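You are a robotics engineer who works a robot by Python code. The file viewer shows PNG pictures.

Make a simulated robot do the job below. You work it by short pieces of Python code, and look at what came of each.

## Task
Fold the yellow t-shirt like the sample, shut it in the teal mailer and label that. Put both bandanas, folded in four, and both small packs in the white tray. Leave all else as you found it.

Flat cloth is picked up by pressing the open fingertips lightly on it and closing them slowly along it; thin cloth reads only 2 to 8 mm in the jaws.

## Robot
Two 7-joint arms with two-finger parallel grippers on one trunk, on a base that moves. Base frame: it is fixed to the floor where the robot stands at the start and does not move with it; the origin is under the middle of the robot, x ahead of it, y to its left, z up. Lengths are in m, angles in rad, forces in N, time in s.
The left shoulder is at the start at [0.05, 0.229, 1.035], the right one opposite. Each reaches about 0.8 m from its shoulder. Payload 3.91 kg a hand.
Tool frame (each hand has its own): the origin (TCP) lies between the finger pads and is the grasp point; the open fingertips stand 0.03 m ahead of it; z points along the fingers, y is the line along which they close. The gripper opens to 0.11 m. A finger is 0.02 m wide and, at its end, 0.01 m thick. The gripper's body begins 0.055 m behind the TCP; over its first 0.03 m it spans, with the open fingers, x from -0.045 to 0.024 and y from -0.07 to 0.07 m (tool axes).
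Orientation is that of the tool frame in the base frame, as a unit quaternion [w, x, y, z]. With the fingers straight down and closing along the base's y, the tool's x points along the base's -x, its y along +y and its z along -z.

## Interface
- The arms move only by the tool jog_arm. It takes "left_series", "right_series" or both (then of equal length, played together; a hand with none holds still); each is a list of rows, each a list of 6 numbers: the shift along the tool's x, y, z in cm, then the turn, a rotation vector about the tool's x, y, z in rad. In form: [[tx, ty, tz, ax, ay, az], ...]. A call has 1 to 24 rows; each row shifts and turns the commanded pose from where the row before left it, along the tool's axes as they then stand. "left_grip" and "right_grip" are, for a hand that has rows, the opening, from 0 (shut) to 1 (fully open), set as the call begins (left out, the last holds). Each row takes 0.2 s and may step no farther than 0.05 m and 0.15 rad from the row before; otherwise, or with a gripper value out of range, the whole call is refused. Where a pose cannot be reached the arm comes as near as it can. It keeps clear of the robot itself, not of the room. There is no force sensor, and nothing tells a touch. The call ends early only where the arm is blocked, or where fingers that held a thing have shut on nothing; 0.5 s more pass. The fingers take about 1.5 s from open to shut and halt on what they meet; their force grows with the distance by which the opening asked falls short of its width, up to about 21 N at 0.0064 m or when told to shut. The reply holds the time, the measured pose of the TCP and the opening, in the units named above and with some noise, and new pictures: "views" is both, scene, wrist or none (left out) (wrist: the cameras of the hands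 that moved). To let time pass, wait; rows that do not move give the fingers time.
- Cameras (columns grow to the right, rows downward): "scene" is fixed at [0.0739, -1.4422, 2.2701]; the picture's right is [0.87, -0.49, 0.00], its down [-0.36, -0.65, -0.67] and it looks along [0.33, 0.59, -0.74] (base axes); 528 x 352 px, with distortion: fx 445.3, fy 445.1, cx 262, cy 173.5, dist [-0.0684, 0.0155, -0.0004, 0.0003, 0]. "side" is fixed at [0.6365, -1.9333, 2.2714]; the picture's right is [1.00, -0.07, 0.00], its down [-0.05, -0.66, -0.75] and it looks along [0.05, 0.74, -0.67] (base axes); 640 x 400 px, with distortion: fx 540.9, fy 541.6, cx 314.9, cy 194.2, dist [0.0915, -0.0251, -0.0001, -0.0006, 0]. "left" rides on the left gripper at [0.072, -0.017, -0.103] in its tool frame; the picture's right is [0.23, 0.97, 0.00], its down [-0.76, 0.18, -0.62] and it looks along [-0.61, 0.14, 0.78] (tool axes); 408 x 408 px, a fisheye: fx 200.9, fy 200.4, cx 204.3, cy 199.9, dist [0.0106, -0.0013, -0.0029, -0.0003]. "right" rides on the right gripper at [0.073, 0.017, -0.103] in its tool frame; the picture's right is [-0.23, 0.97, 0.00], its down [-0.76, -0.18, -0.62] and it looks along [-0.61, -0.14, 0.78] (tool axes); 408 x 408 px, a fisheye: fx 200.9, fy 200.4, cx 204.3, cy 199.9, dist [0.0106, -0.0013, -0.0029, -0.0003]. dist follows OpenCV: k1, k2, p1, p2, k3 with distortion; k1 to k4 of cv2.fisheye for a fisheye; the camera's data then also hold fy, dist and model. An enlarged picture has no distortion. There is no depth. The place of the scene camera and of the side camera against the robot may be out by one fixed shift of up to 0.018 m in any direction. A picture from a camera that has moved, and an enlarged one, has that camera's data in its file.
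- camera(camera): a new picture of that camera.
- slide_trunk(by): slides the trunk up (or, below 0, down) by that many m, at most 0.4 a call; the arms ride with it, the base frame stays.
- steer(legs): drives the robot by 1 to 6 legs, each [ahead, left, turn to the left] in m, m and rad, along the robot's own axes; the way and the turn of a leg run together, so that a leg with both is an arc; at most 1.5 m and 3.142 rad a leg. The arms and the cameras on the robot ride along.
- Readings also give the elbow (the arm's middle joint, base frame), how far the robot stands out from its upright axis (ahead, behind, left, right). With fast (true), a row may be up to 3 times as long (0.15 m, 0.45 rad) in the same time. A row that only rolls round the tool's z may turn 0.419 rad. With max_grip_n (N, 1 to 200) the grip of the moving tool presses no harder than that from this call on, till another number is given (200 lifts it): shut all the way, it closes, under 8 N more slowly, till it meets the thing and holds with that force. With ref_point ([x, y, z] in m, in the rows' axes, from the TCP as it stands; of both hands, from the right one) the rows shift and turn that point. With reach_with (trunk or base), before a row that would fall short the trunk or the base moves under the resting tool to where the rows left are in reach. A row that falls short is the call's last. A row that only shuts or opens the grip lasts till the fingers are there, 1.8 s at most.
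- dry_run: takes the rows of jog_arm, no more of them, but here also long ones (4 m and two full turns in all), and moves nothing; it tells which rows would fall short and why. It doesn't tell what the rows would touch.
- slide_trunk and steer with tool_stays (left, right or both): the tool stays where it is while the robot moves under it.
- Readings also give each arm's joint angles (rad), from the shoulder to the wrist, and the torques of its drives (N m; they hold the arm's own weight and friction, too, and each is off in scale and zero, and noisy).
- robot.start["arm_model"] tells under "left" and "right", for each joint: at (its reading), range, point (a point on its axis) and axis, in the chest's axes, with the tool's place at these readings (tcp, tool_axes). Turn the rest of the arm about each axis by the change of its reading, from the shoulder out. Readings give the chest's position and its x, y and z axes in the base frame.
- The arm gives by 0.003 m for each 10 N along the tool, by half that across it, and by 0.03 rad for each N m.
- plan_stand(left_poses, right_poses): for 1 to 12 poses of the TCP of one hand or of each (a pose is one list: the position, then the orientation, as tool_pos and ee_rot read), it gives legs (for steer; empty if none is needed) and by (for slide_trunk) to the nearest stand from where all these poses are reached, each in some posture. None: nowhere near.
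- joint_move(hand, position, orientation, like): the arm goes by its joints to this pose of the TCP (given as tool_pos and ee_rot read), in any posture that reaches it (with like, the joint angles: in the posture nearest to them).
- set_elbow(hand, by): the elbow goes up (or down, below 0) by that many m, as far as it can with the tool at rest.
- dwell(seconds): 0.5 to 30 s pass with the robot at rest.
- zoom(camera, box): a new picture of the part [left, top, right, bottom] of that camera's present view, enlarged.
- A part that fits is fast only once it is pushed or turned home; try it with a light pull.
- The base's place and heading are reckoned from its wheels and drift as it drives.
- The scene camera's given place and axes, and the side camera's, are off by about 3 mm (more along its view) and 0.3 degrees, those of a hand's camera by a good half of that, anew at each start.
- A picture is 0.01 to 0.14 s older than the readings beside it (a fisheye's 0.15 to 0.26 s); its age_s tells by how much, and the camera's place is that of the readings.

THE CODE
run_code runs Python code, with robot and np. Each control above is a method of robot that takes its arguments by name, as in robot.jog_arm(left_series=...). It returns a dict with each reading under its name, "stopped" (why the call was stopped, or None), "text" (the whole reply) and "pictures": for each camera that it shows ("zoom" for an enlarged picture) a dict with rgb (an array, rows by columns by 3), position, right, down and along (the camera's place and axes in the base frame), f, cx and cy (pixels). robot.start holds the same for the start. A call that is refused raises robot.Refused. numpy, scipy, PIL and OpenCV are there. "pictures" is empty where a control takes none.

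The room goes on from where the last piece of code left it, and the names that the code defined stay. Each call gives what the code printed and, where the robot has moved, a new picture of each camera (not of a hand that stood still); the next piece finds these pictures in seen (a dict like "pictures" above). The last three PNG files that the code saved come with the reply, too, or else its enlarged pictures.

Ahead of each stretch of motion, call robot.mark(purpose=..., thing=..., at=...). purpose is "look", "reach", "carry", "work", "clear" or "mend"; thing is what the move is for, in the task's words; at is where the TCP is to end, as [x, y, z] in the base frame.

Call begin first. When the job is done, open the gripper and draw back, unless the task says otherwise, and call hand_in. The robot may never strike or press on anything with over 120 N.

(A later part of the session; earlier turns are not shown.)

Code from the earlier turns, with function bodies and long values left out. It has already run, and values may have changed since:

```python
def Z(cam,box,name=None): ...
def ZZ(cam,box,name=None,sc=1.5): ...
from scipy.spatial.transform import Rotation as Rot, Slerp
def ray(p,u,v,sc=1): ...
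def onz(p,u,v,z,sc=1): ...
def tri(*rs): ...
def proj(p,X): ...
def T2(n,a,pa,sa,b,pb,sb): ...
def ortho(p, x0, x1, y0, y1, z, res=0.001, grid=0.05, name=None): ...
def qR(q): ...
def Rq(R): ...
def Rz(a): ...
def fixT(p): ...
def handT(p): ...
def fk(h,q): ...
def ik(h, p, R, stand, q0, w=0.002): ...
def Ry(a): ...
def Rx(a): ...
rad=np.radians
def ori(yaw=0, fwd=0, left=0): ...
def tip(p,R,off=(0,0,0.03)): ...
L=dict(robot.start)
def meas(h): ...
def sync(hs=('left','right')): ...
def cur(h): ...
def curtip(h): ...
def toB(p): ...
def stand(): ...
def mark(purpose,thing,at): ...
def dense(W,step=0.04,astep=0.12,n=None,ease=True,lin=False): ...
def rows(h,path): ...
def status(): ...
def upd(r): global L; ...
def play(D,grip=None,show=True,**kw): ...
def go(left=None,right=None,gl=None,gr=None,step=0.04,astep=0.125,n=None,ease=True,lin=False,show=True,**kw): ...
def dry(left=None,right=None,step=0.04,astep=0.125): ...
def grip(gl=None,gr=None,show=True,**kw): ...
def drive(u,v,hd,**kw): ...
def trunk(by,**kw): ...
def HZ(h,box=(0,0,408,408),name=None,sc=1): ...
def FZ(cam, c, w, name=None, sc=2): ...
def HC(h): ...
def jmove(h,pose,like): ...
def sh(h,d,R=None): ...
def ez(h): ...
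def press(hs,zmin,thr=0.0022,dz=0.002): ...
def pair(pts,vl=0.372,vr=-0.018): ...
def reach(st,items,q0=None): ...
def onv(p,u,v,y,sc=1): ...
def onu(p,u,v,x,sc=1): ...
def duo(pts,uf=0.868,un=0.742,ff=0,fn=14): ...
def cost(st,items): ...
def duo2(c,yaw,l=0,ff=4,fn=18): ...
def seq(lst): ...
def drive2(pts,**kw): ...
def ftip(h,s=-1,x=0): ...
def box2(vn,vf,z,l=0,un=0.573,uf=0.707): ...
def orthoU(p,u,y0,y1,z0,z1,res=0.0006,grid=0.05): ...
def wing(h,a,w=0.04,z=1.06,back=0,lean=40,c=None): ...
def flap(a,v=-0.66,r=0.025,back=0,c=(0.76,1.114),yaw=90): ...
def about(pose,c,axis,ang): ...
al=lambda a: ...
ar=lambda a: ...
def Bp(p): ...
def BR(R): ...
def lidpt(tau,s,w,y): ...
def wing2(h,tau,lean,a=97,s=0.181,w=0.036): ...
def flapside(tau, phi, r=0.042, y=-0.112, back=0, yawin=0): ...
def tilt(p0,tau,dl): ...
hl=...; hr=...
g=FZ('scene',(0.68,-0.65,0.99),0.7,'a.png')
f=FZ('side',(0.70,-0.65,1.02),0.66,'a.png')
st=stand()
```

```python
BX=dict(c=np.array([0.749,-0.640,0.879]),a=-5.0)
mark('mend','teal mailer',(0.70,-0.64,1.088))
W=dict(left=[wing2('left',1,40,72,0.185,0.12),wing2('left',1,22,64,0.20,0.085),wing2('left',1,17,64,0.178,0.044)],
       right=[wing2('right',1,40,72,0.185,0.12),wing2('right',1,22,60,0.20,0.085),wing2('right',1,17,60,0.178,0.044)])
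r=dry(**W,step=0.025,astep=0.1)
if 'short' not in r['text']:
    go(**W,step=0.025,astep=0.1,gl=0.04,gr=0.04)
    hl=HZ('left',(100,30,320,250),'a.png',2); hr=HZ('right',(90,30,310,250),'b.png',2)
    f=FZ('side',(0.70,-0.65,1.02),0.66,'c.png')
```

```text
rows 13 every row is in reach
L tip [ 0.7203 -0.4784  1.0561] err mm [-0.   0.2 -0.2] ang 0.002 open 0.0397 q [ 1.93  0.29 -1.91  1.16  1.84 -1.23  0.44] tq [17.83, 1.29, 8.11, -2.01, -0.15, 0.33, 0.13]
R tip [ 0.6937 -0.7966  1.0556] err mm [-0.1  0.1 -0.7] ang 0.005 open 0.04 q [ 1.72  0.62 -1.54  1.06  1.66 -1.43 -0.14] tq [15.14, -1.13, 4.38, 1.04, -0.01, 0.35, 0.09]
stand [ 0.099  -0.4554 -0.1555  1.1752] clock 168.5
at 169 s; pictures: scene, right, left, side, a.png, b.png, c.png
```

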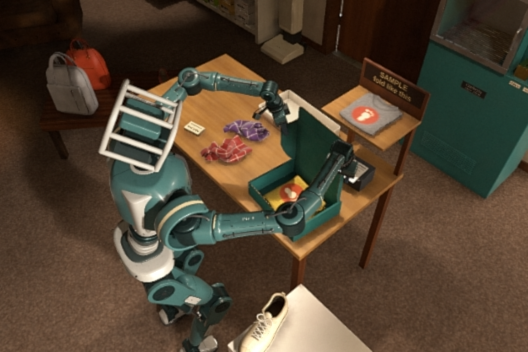

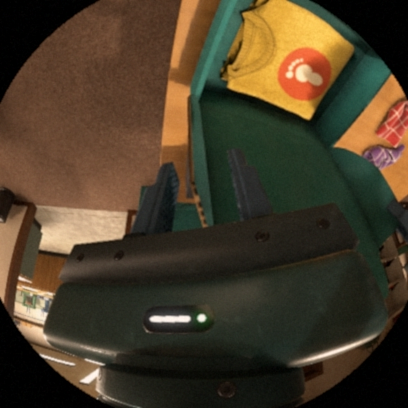

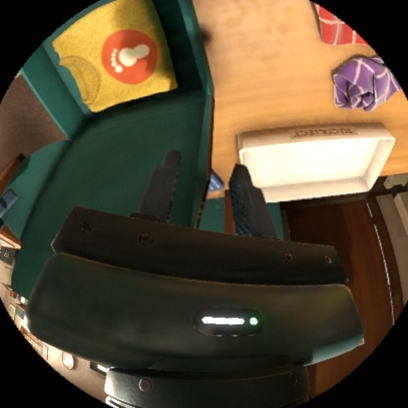

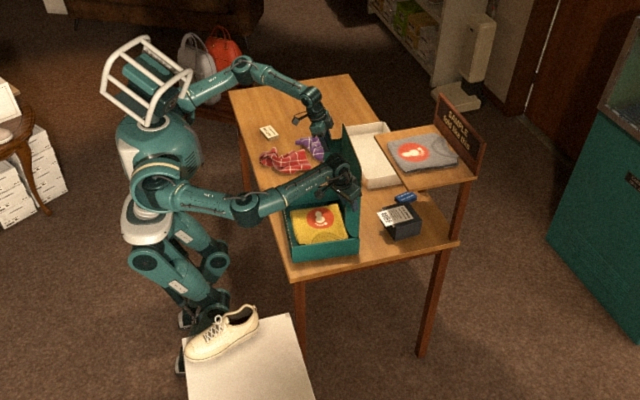

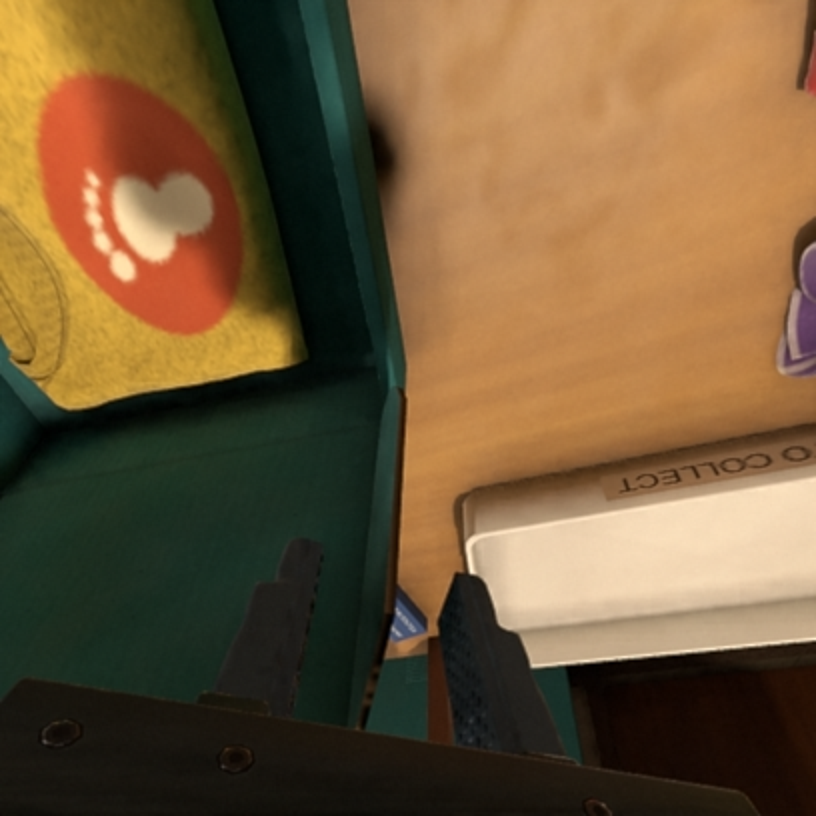

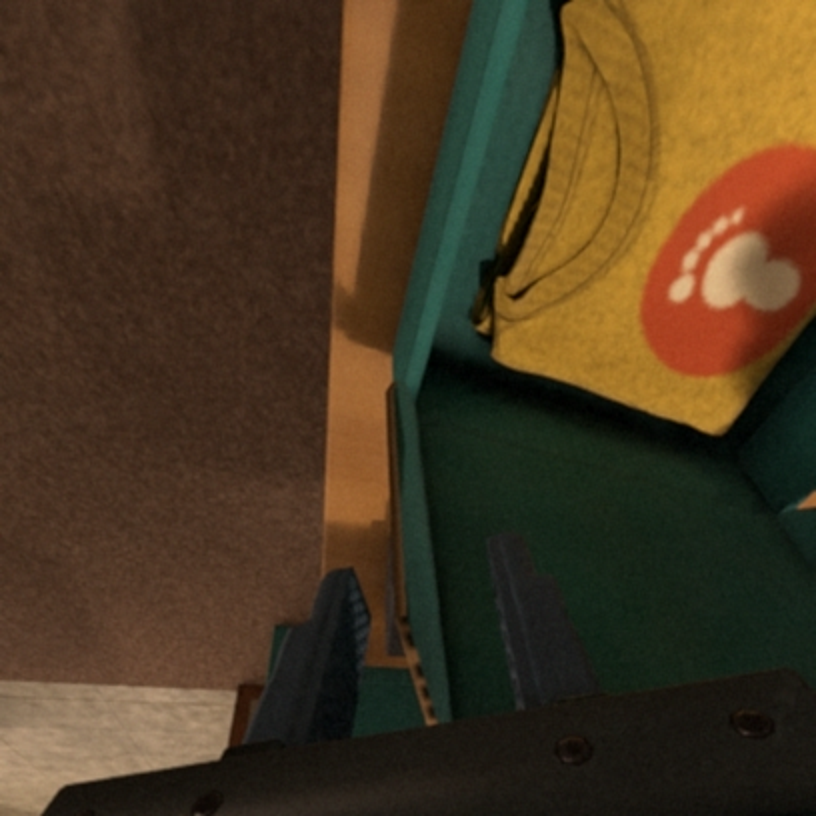

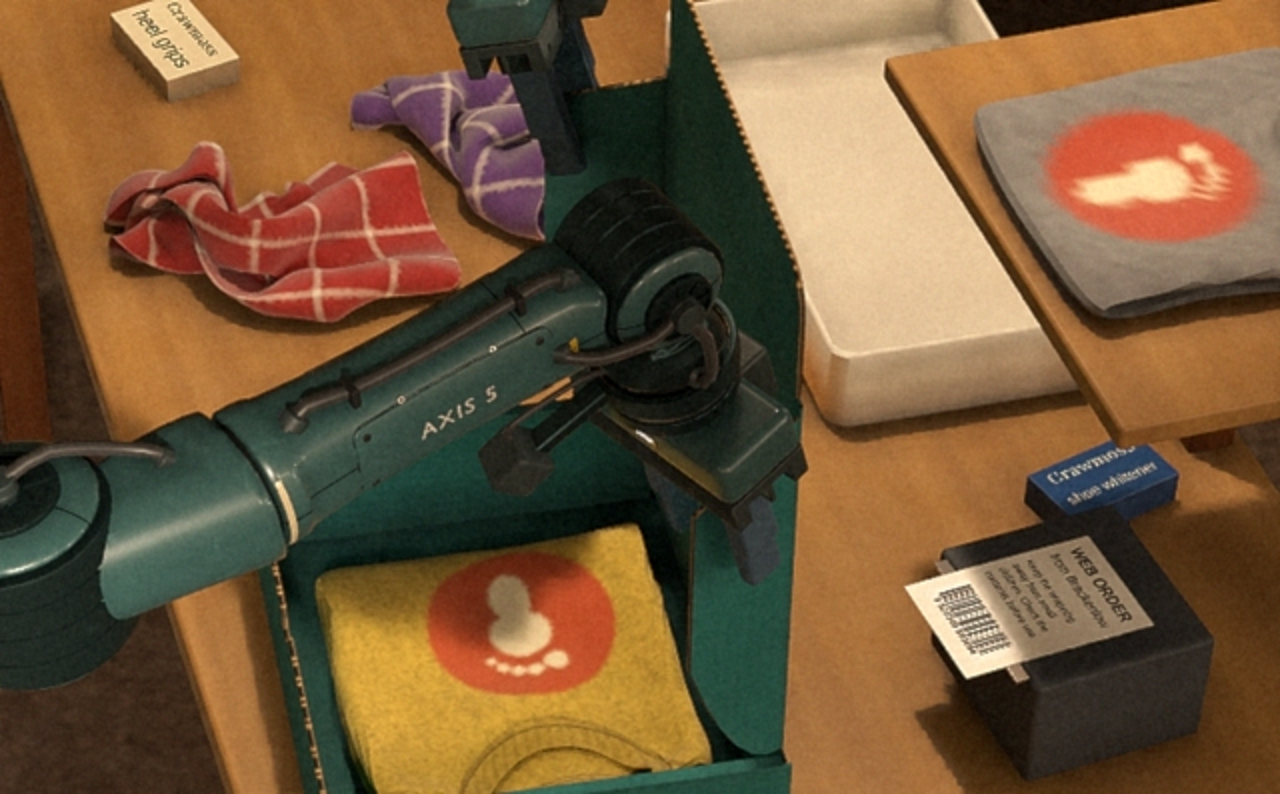

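```python
for h,c,lo,tp in (('right',hr,(391,385),(402,617)),('left',hl,(402,392),(388,615))):
    a=onz(c,*lo,0.982,2); p,R=meas(h); b=a.copy(); b[2]=1.085
    o,d=ray(c,*tp,2); t=o+d*((b-o)@d)
    print(h,'low corner',a,'tip',t,'in tool frame',R.T@(a-p),R.T@(t-p))
print(onz(hl,381,425,0.879,2),onz(hr,419,400,0.879,2))
grip(0.006,0.006,max_grip_n=6,show=False)
mark('work','teal mailer',(0.56,-0.625,0.95))
go(left=[wing2('left',1,17,a,0.178,0.044) for a in (76,88,102)],right=[wing2('right',1,17,a,0.178,0.044) for a in (74,88,102)],astep=0.1)
grip(0.0006,0.0006,max_grip_n=7.5)
hl=HZ('left',(100,30,320,250),'a.png',2); hr=HZ('right',(90,30,310,250),'b.png',2)
f=FZ('side',(0.68,-0.67,0.97),0.62,'c.png')
```

```text
right low corner [ 0.6725 -0.8105  0.982 ] tip [ 0.6744 -0.8096  1.0874] in tool frame [ 0.0465 -0.0033  0.0924] [ 0.0122 -0.0038 -0.0073]
left low corner [ 0.7011 -0.4687  0.982 ] tip [ 0.7019 -0.4685  1.0858] in tool frame [ 0.0433 -0.0021  0.0938] [ 0.0107 -0.0008 -0.0047]
[ 0.7652 -0.5048  0.879 ] [ 0.7277 -0.7839  0.879 ]
L tip [ 0.7143 -0.5063  1.0556] err mm [-0.1  0.3 -0.7] ang 0.004 open 0.0059 q [ 1.97  0.08 -2.    1.03  1.83 -1.32  1.16] tq [17.45, 2.23, 7.1, -2.52, -0.06, 0.38, -0.03]
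R tip [ 0.6917 -0.7652  1.056 ] err mm [-0.   0.2 -0.3] ang 0.002 open 0.0071 q [ 1.78  0.55 -1.64  1.2   1.5  -1.45  0.8 ] tq [15.15, -2.88, 4.65, 0.87, 0.0, 0.52, 0.09]
stand [ 0.0991 -0.4554 -0.1555  1.1742] clock 173.7
L tip [ 0.7146 -0.5056  1.0558] err mm [ 0.1  1.1 -0.5] ang 0.009 open 0.0028 q [ 1.97  0.08 -2.    1.04  1.83 -1.32  1.17] tq [17.93, 0.49, 8.02, -2.58, 0.05, 0.54, -0.05]
R tip [ 0.6916 -0.766   1.056 ] err mm [-0.1 -0.6 -0.3] ang 0.005 open 0.0028 q [ 1.78  0.55 -1.64  1.2   1.5  -1.45  0.8 ] tq [15.19, -3.2, 4.98, 1.17, 0.35, 0.57, -0.02]
stand [ 0.0991 -0.4554 -0.1555  1.1743] clock 174.7
at 175 s; pictures: scene, right, left, side, a.png, b.png, c.png
```

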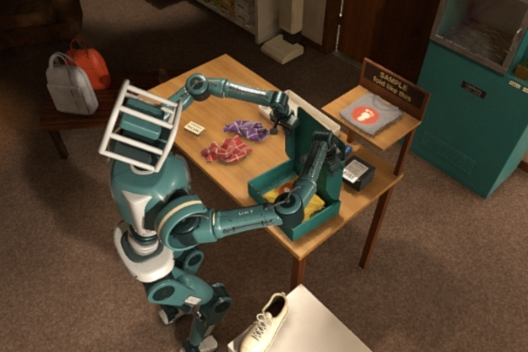

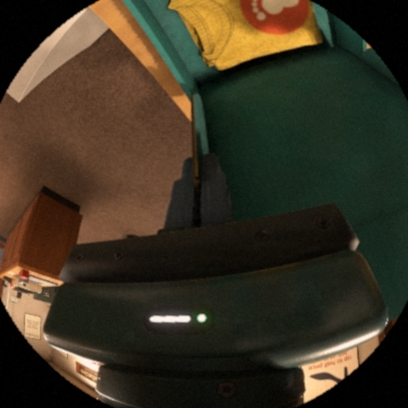

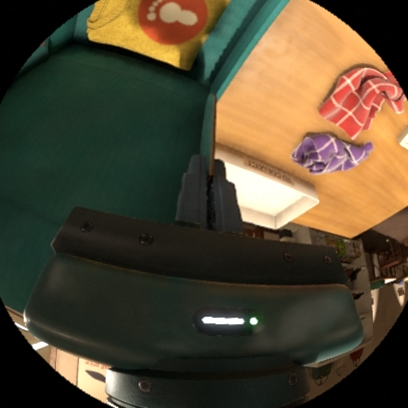

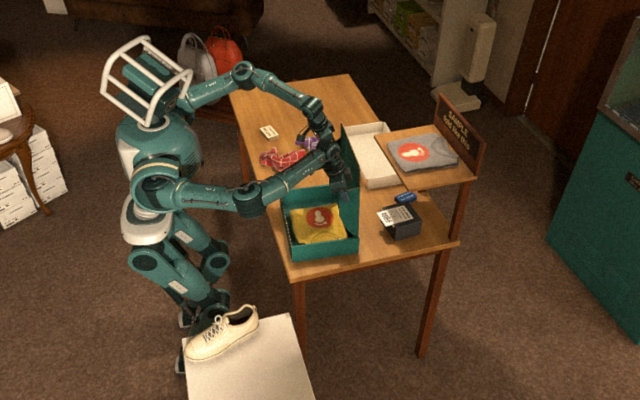

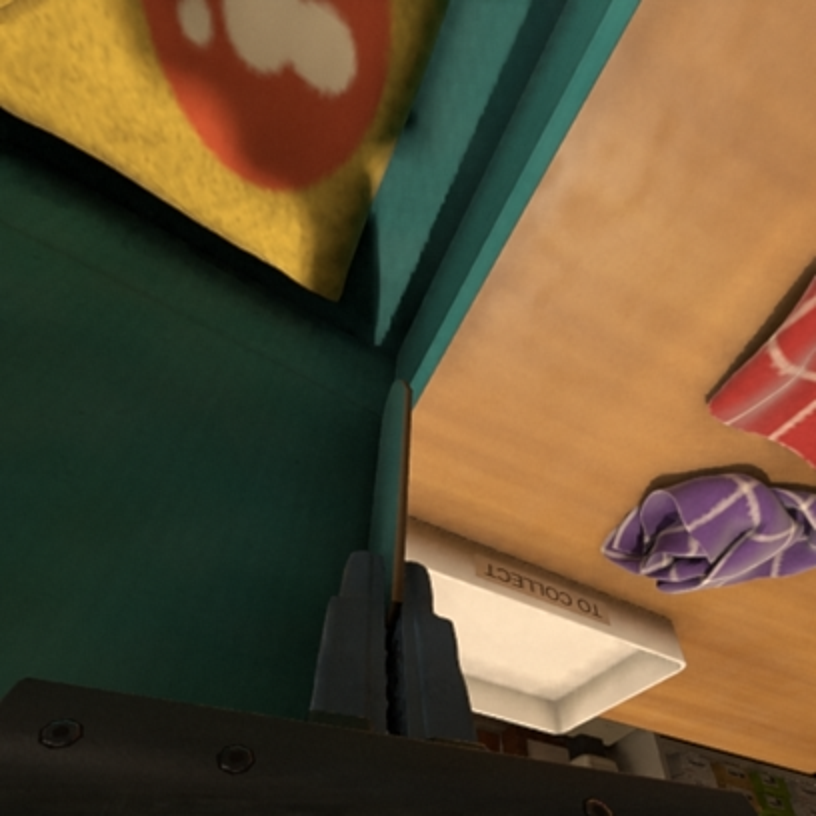

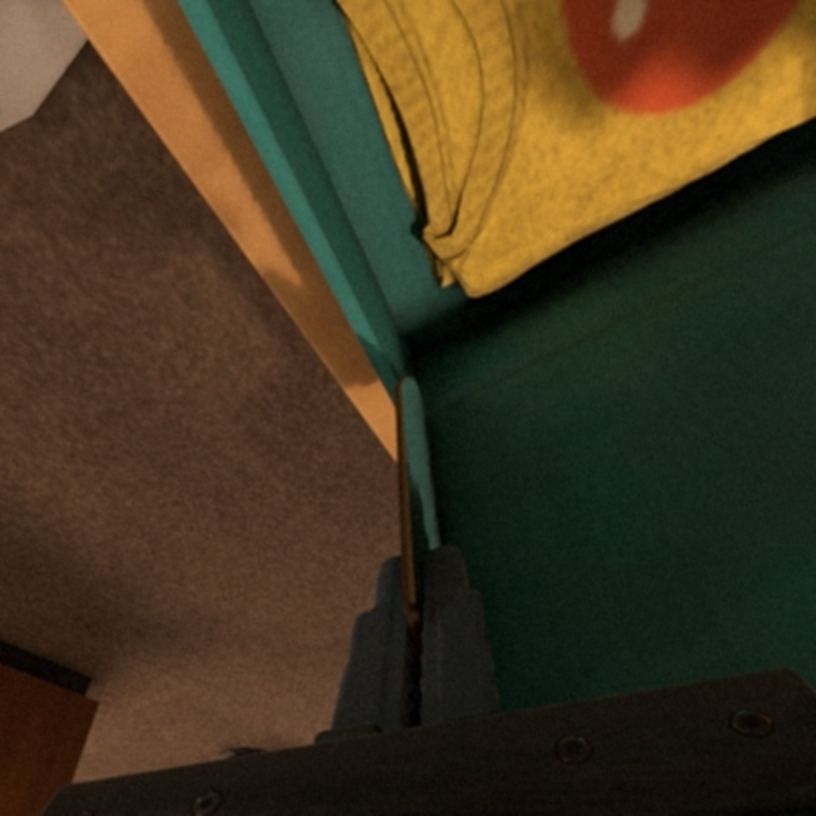

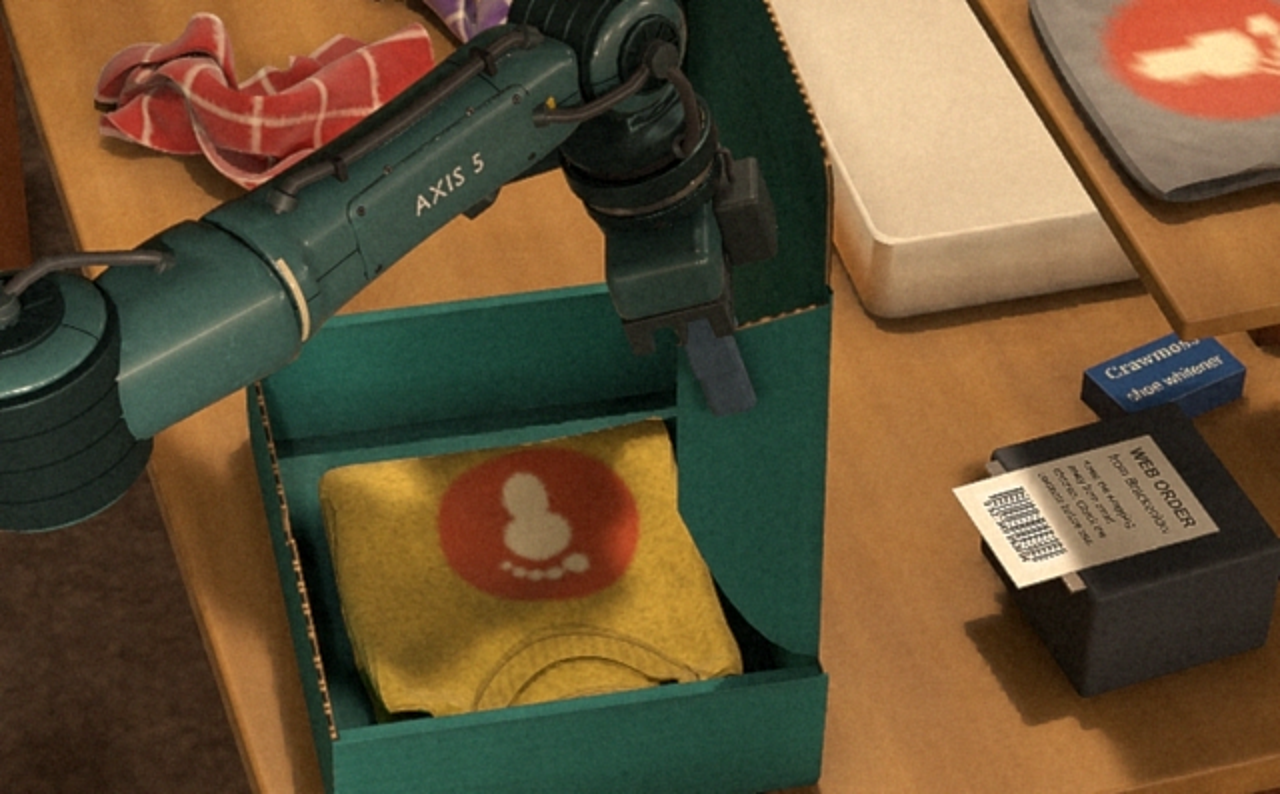

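```python
a,b=onz(f,827,675,0.879,2),onz(f,331,742,0.879,2); print(a,b,np.degrees(np.arctan2((a-b)[1],(a-b)[0])))
print(onz(hl,380,404,0.879,2),onz(hr,430,402,0.879,2))
l0,r0=cur('left'),cur('right'); hax=Rz(rad(-5))@np.array([0,-1.,0]); HC0=np.array([0.749,-0.640,0.880])
go(left=[about(l0,HC0,hax,t) for t in (11,22,33)],right=[about(r0,HC0,hax,t) for t in (11,22,33)],step=0.015,astep=0.06)
hl=HZ('left',(100,30,320,250),'a.png',2); hr=HZ('right',(90,30,310,250),'b.png',2)
f=FZ('side',(0.66,-0.67,0.97),0.62,'c.png')
```

```text
[ 0.738  -0.7908  0.879 ] [ 0.4969 -0.7664  0.879 ] -5.794446174901765
[ 0.7552 -0.5056  0.879 ] [ 0.7305 -0.7737  0.879 ]
L tip [ 0.6267 -0.4969  1.0025] err mm [ 0.4  1.8 -0.2] ang 0.012 open 0.0034 q [ 2.12  0.1  -2.24  1.92  1.01 -1.2   2.32] tq [13.63, 0.89, 9.89, -2.36, -1.04, 0.61, -0.16]
R tip [ 0.6042 -0.7597  1.0044] err mm [ 0.6 -1.8  1.6] ang 0.012 open 0.0028 q [ 1.63  1.01 -1.76  2.14  0.64 -1.16  1.55] tq [9.38, -4.08, 4.34, 3.1, 0.17, 1.17, -0.04]
stand [ 0.0991 -0.4554 -0.1555  1.1755] clock 177.4
at 177 s; pictures: scene, right, left, side, a.png, b.png, c.png
```

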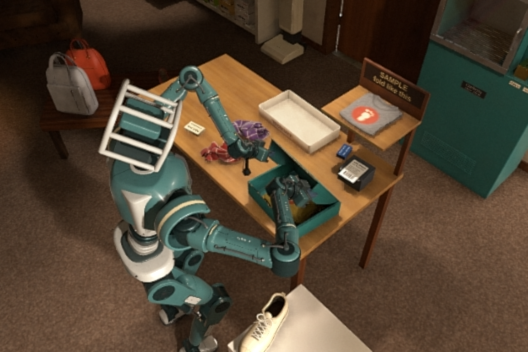

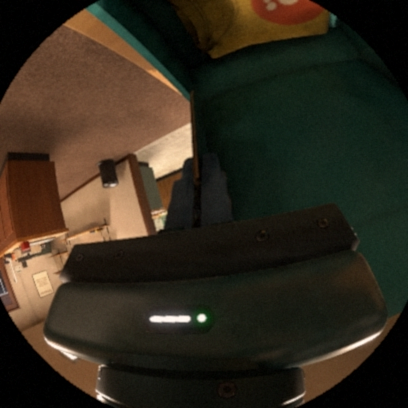

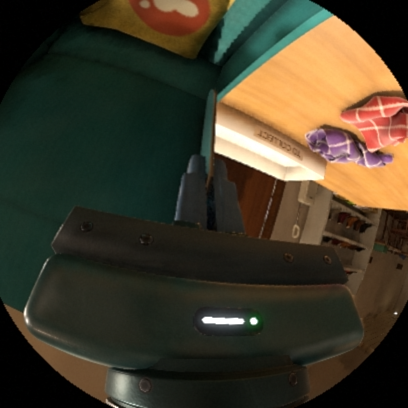

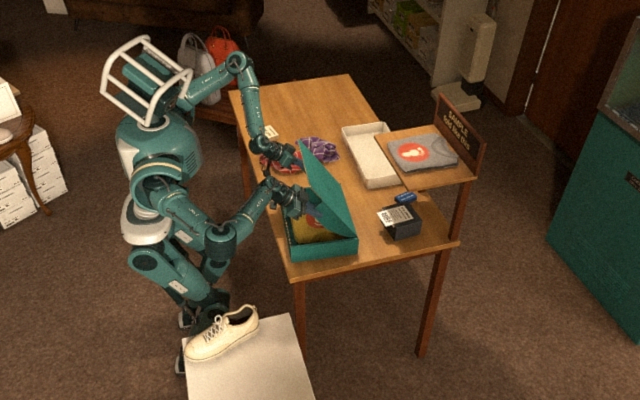

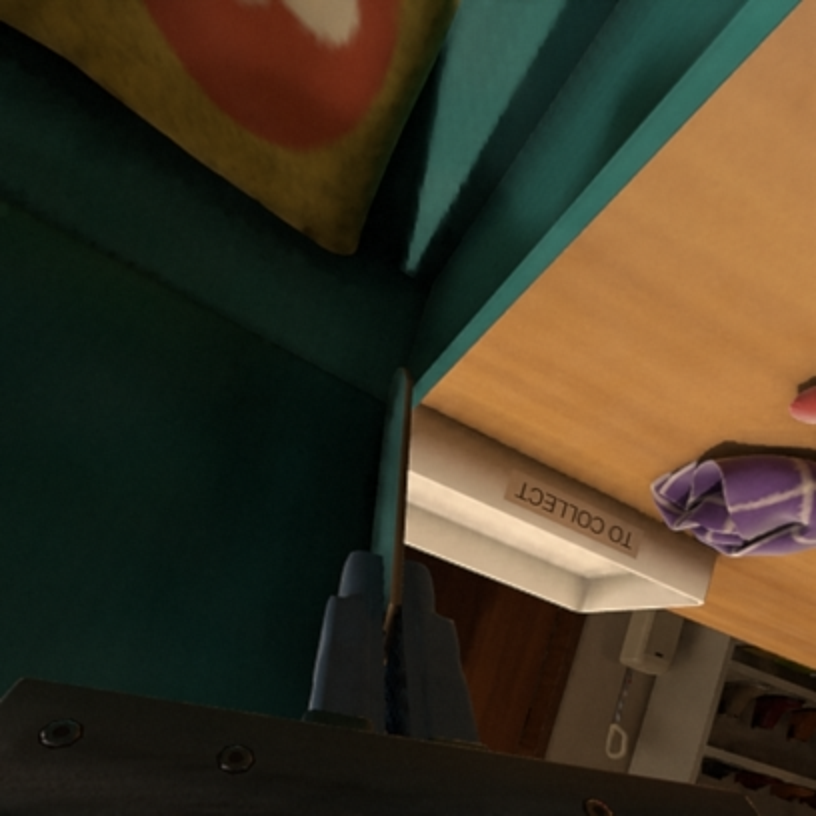

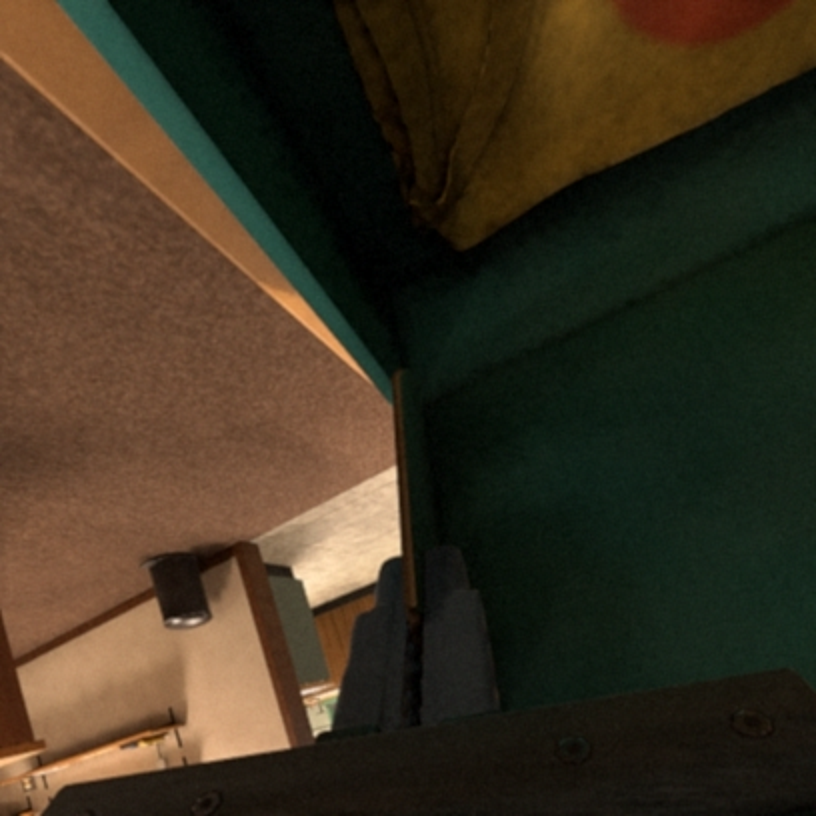

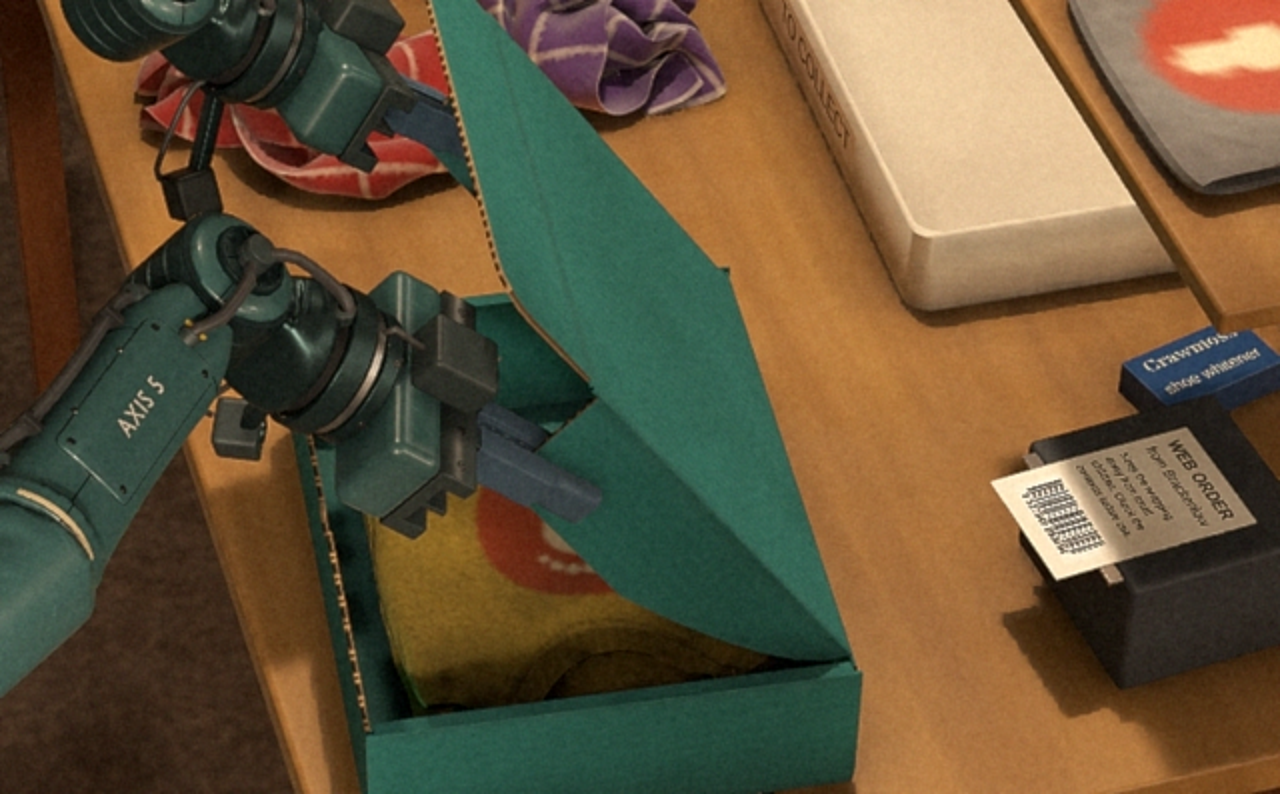

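```python
W=dict(left=[about(l0,HC0,hax,t) for t in (42,50,59)],right=[about(r0,HC0,hax,t) for t in (42,50,59)])
r=dry(**W,step=0.015,astep=0.06)
if 'short' not in r['text']:
    go(**W,step=0.015,astep=0.06)
    f=FZ('side',(0.62,-0.67,0.93),0.62,'c.png'); g=FZ('scene',(0.62,-0.65,0.93),0.62,'a.png')
```

```text
rows 9 every row is in reach
L tip [ 0.5865 -0.4935  0.9306] err mm [ 0.3  1.9 -0.5] ang 0.007 open 0.0037 q [ 1.68 -0.03 -2.36  1.96  0.37 -1.81  2.68] tq [14.51, -0.97, 8.88, 1.07, -1.07, -0.31, -0.22]
R tip [ 0.5641 -0.756   0.9331] err mm [ 0.6 -1.6  1.8] ang 0.011 open 0.0028 q [ 1.2   1.04 -1.9   2.21 -0.45 -1.25  2.09] tq [7.57, -1.3, 2.86, 5.2, -0.63, 1.13, -0.07]
stand [ 0.099  -0.4554 -0.1555  1.1743] clock 179.7
at 180 s; pictures: scene, right, left, side, c.png, a.png
```

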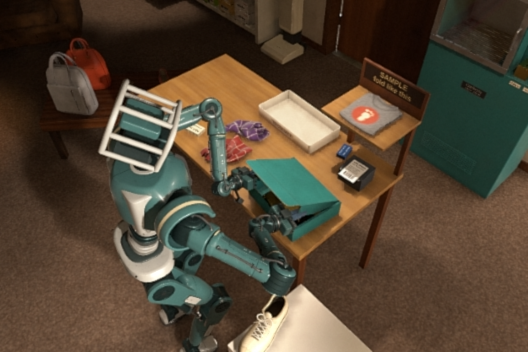

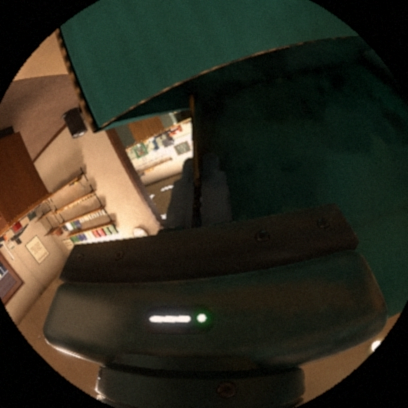

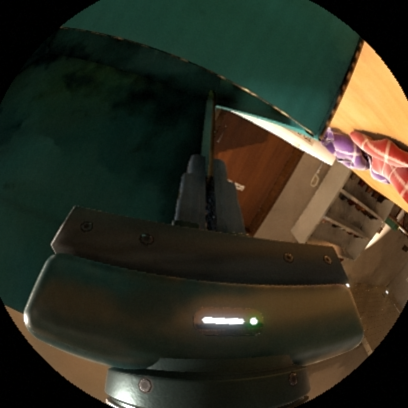

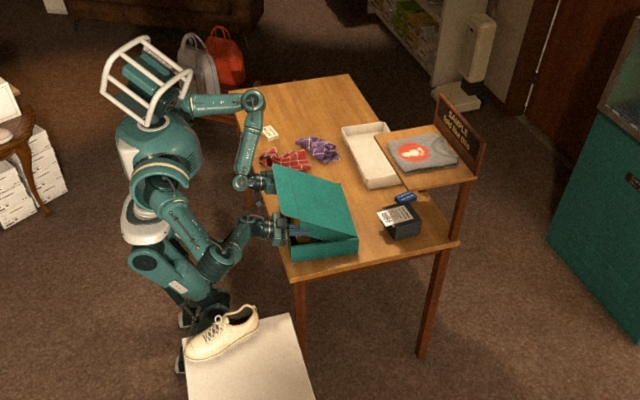

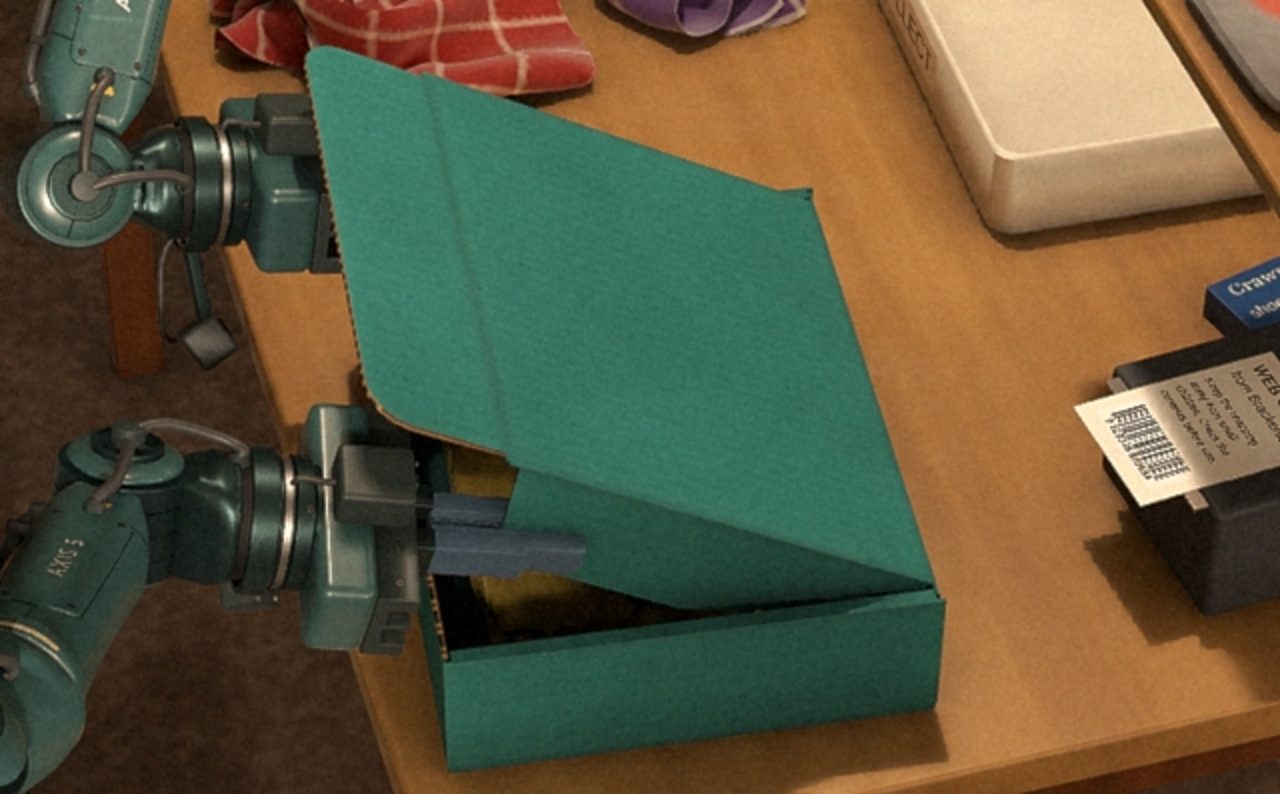

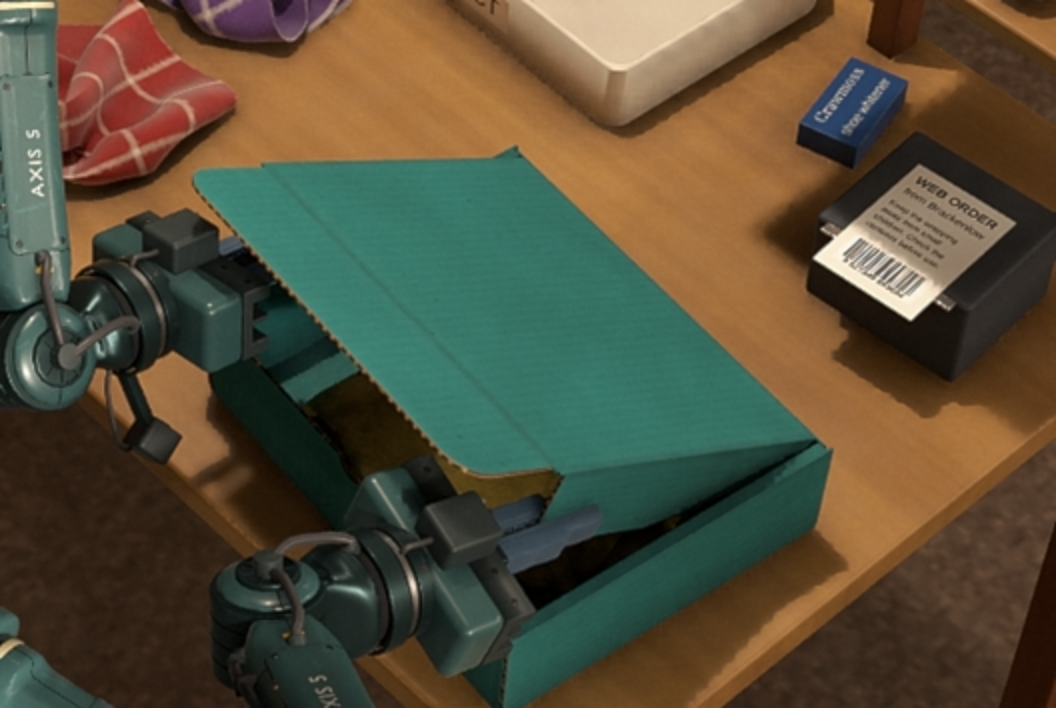

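```python
T2('BR',f,(944,600),2,g,(833,451),2); T2('BL',f,(812,189),2,g,(518,146),2); T2('FR',f,(444,663),2,g,(503,651),2)
T2('crease R',f,(508,462),2,g,(556,473),2); T2('crease L',f,(426,73),2,g,(264,164),2)
a,b,c=onz(f,944,600,0.879,2),onz(f,444,663,0.879,2),onz(f,812,189,0.879,2); print(a,b,c,np.degrees(np.arctan2((a-b)[1],(a-b)[0])),(a+c)/2)
BX=dict(c=(a+c)/2+np.array([-0.0015,0,0.001]),a=float(np.degrees(np.arctan2((a-b)[1],(a-b)[0]))))
for tau in (59,61):
    print(tau,proj(f,[lidpt(tau,0.236,-0.0015,-0.139),lidpt(tau,0.236,-0.0015,0.139),lidpt(tau,0.304,0,-0.12)]).round(1)*2, proj(g,[lidpt(tau,0.236,-0.0015,-0.139),lidpt(tau,0.236,-0.0015,0.139)]).round(1)*2)
```

```text
BR [ 0.7342 -0.7963  0.8818] 0.0003
BL [ 0.7679 -0.4935  0.8839] 0.0008
FR [ 0.4942 -0.7655  0.875 ] 0.0022
crease R [ 0.531  -0.7591  0.9952] 0.0007
crease L [ 0.562  -0.4822  0.9999] 0.0001
[ 0.735  -0.7942  0.879 ] [ 0.4951 -0.7669  0.879 ] [ 0.7692 -0.4891  0.879 ] -6.487547898061442 [ 0.7521 -0.6416  0.879 ]
59 [[514.4 443.8]
 [432.4  65.4]
 [377.  376.4]] [[558.2 459.2]
 [267.  155.4]]
61 [[505.6 456. ]
 [424.6  77.2]
 [366.2 392.6]] [[551.4 470.8]
 [261.4 166.6]]
at 180 s; pictures: none, as the robot has not moved
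```

```python
mark('reach','teal mailer',flapside(61,0,0.046,-0.113)[0])
p,R=cur('right'); pre=flapside(61,0,0.046,-0.113,back=0.05)
mid=tip((0.485,-0.80,0.965),Slerp([0,1],Rot.from_matrix([R,pre[1]]))(0.5).as_matrix())
W=dict(right=[(p-0.004*R[:,2],R),(p-0.06*R[:,2],R),mid,pre])
r=dry(**W,step=0.025)
if 'short' not in r['text']:
    grip(gr=0.03,show=False,max_grip_n=200)
    go(**W,step=0.025)
    hr=HZ('right',(90,60,310,280),'b.png',2)
    f=FZ('side',(0.58,-0.70,0.95),0.62,'c.png'); g=FZ('scene',(0.58,-0.70,0.95),0.62,'a.png')
```

```text
rows 20 every row is in reach
L tip [ 0.5861 -0.4958  0.9321] err mm [-0.  -0.1  0.9] ang 0.007 open 0.0028 q [ 1.68 -0.04 -2.36  1.97  0.36 -1.81  2.67] tq [12.86, 1.91, 6.44, 0.38, -0.33, -0.89, 0.18]
R tip [ 0.4867 -0.7762  1.0171] err mm [ 0.6 -0.6 -0.1] ang 0.005 open 0.0298 q [ 1.79  1.1  -2.45  1.4  -2.81 -1.48  3.  ] tq [9.79, -2.88, 3.95, 0.43, 0.87, -0.58, 0.0]
stand [ 0.0991 -0.4554 -0.1555  1.1746] clock 184.9
at 185 s; pictures: scene, right, side, b.png, c.png, a.png
```

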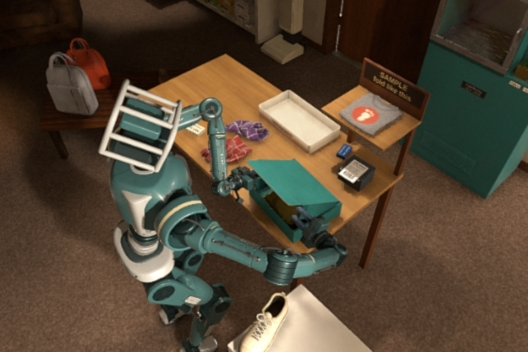

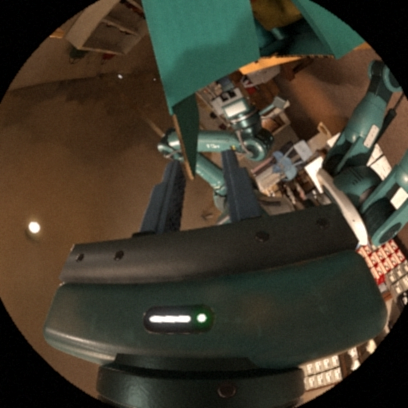

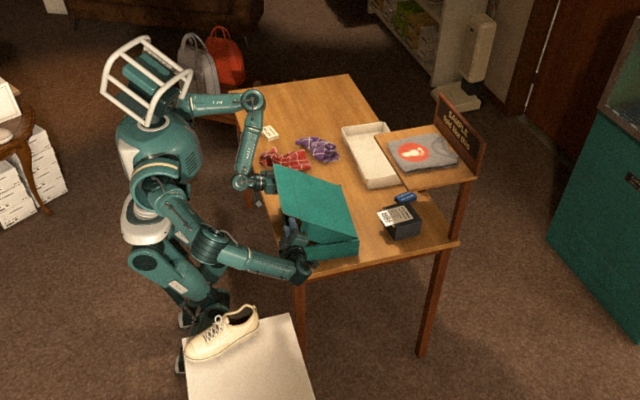

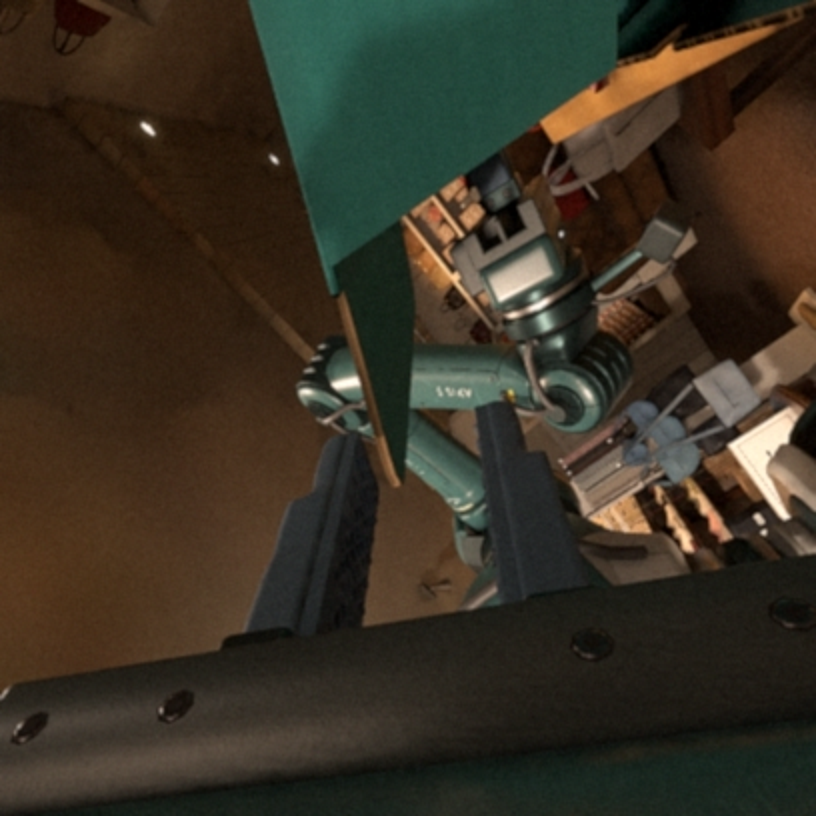

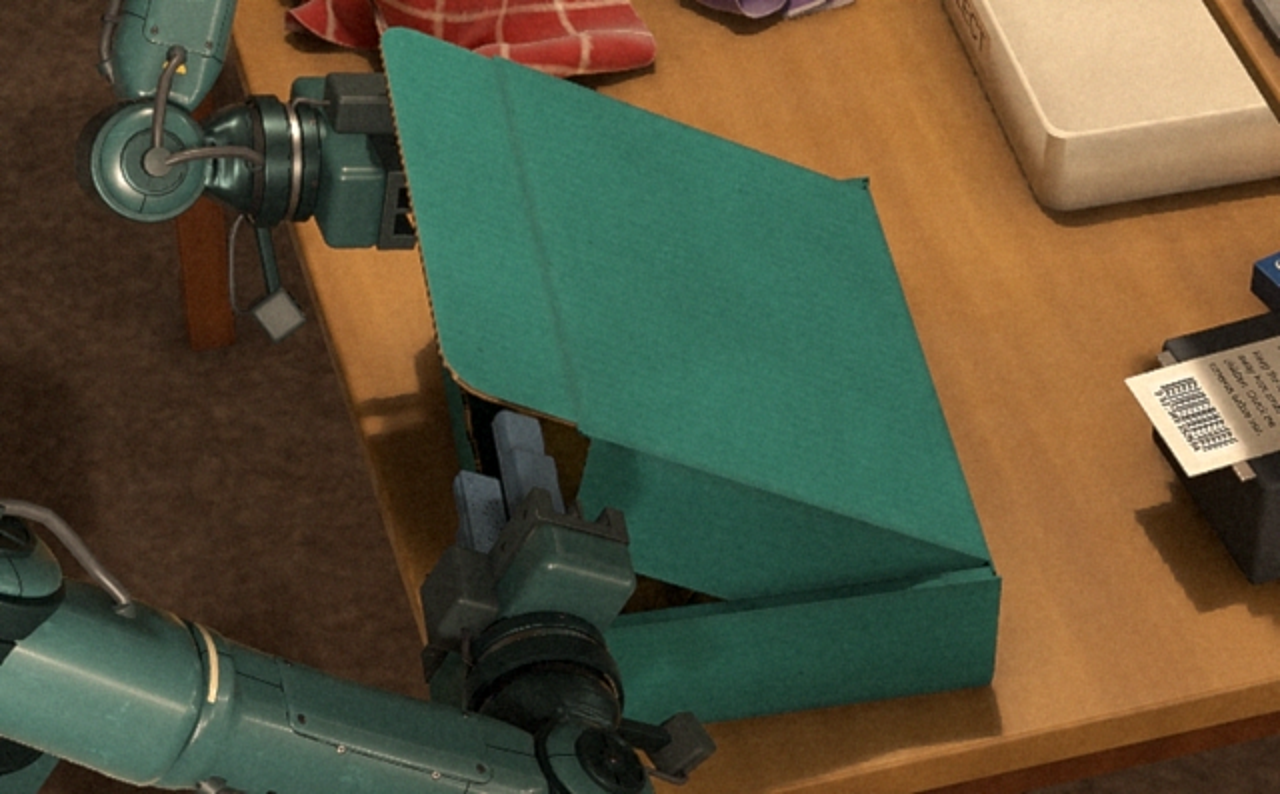

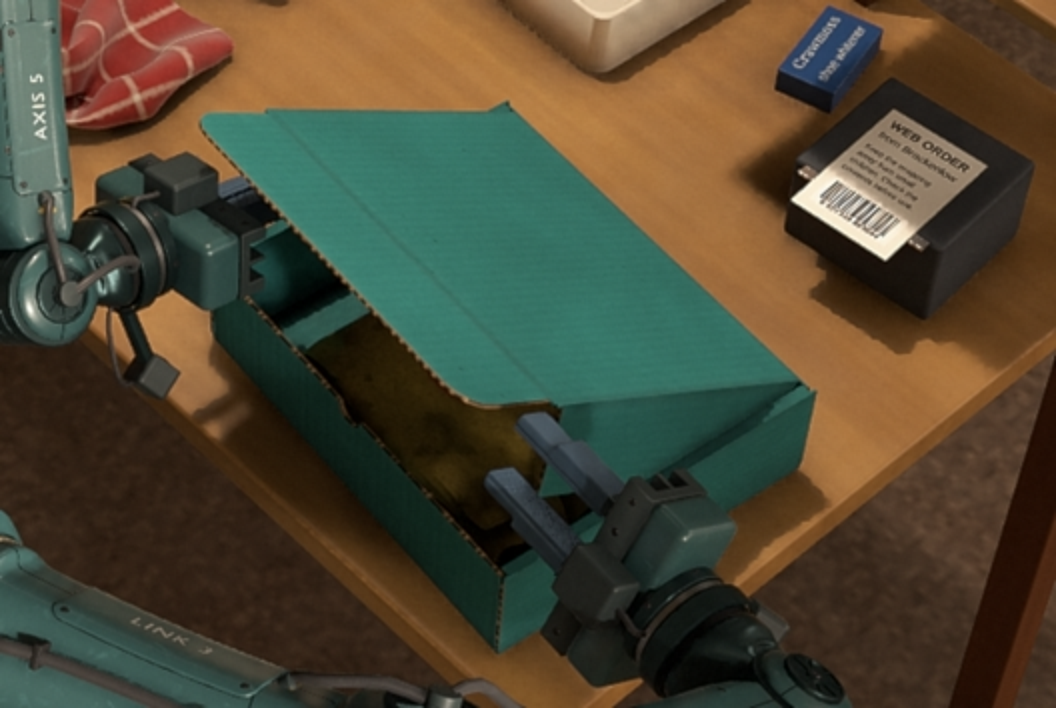

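```python
def Bi(P): return Rz(rad(BX['a'])).T@(np.array(P)-BX['c'])
def onB(p,u,v,y,sc=2):
    o,d=ray(p,u,v,sc); o=Bi(o); d=Rz(rad(BX['a'])).T@d; return o+d*(y-o[1])/d[1]
a,b,c=onz(f,1000,579,0.879,2),onz(g,502,575,0.879,2),onz(f,869,178,0.879,2); print(a,b,c,np.degrees(np.arctan2((a-b)[1],(a-b)[0])),(a+c)/2)
for n,px,y in (('crease',(340,294),-0.135),('flap tip',(396,486),-0.122),('wing tip',(617,68),-0.139),('wing root',(337,262),-0.139)):
    P=onB(hr,*px,y); print(n,P,'s',np.hypot(P[0],P[2]).round(4),'theta',np.degrees(np.arctan2(P[2],-P[0])).round(1))
print('fixed: crease',Bi(tri(ray(f,580,427,2),ray(g,555,404,2))[0]),'wing tip',Bi(tri(ray(f,577,494,2),ray(g,540,495,2))[0]))
p,R=meas('right'); print(Bi(p+0.03*R[:,2]))
W=dict(right=[flapside(61,0,0.046,-0.113)]+[flapside(t,ph,0.046,-0.113) for t,ph in ((62,25),(64,50),(66,75),(69,102),(75.3,102))])
r=dry(**W)
```

```text
[ 0.7339 -0.8013  0.879 ] [ 0.497  -0.7707  0.879 ] [ 0.7666 -0.4981  0.879 ] -7.349786467889069 [ 0.7502 -0.6497  0.879 ]
crease [-0.2052 -0.135   0.1325] s 0.2443 theta 32.9
flap tip [-0.2665 -0.122   0.1714] s 0.3169 theta 32.8
wing tip [-0.2144 -0.139   0.0519] s 0.2206 theta 13.6
wing root [-0.199  -0.139   0.1261] s 0.2356 theta 32.4
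fixed: crease [-0.2021 -0.1483  0.1247] wing tip [-0.2116 -0.1556  0.0751]
[-0.247  -0.1635  0.1371]
rows 19 every row is in reach
at 185 s; pictures: scene, side
```

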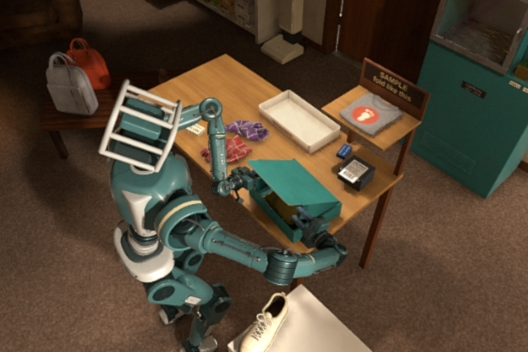

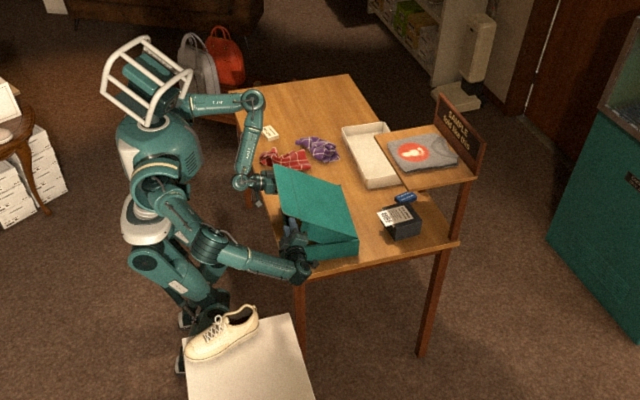

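```python
BX=dict(c=np.array([0.7487,-0.6495,0.880]),a=-6.7)
for n,px,y in (('crease',(340,294),-0.136),('flap tip',(396,486),-0.124),('wing tip',(617,68),-0.141),('wing root',(337,262),-0.139)):
    P=onB(hr,*px,y); print(n,P,'s',np.hypot(P[0],P[2]).round(4),'theta',np.degrees(np.arctan2(P[2],-P[0])).round(1))
print('fixed: crease',Bi(tri(ray(f,580,427,2),ray(g,555,404,2))[0]))
go(right=[flapside(58.3,0,0.046,-0.113,back=0.03),flapside(58.3,0,0.046,-0.113)],step=0.015)
hr=HZ('right',(130,100,290,260),'b.png',2)
f=FZ('side',(0.52,-0.75,0.99),0.3,'c.png'); g=FZ('scene',(0.52,-0.75,0.99),0.3,'a.png')
```

```text
crease [-0.203  -0.136   0.1302] s 0.2412 theta 32.7
flap tip [-0.2612 -0.124   0.1671] s 0.31 theta 32.6
wing tip [-0.2115 -0.141   0.054 ] s 0.2183 theta 14.3
wing root [-0.1972 -0.139   0.1243] s 0.2331 theta 32.2
fixed: crease [-0.2006 -0.141   0.1247]
L tip [ 0.5861 -0.4958  0.9322] err mm [-0.  -0.1  1. ] ang 0.009 open 0.0028 q [ 1.68 -0.04 -2.36  1.97  0.36 -1.81  2.68] tq [12.9, 1.8, 6.39, 0.43, -0.29, -0.95, 0.12]
R tip [ 0.4963 -0.7331  1.0289] err mm [0.2 0.5 0.2] ang 0.008 open 0.0298 q [ 1.89  1.03 -2.55  1.51 -2.71 -1.36  2.99] tq [11.04, -3.1, 3.97, 0.21, 0.74, -0.56, -0.02]
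stand [ 0.0991 -0.4554 -0.1555  1.1758] clock 186.4
at 186 s; pictures: scene, right, side, b.png, c.png, a.png
```

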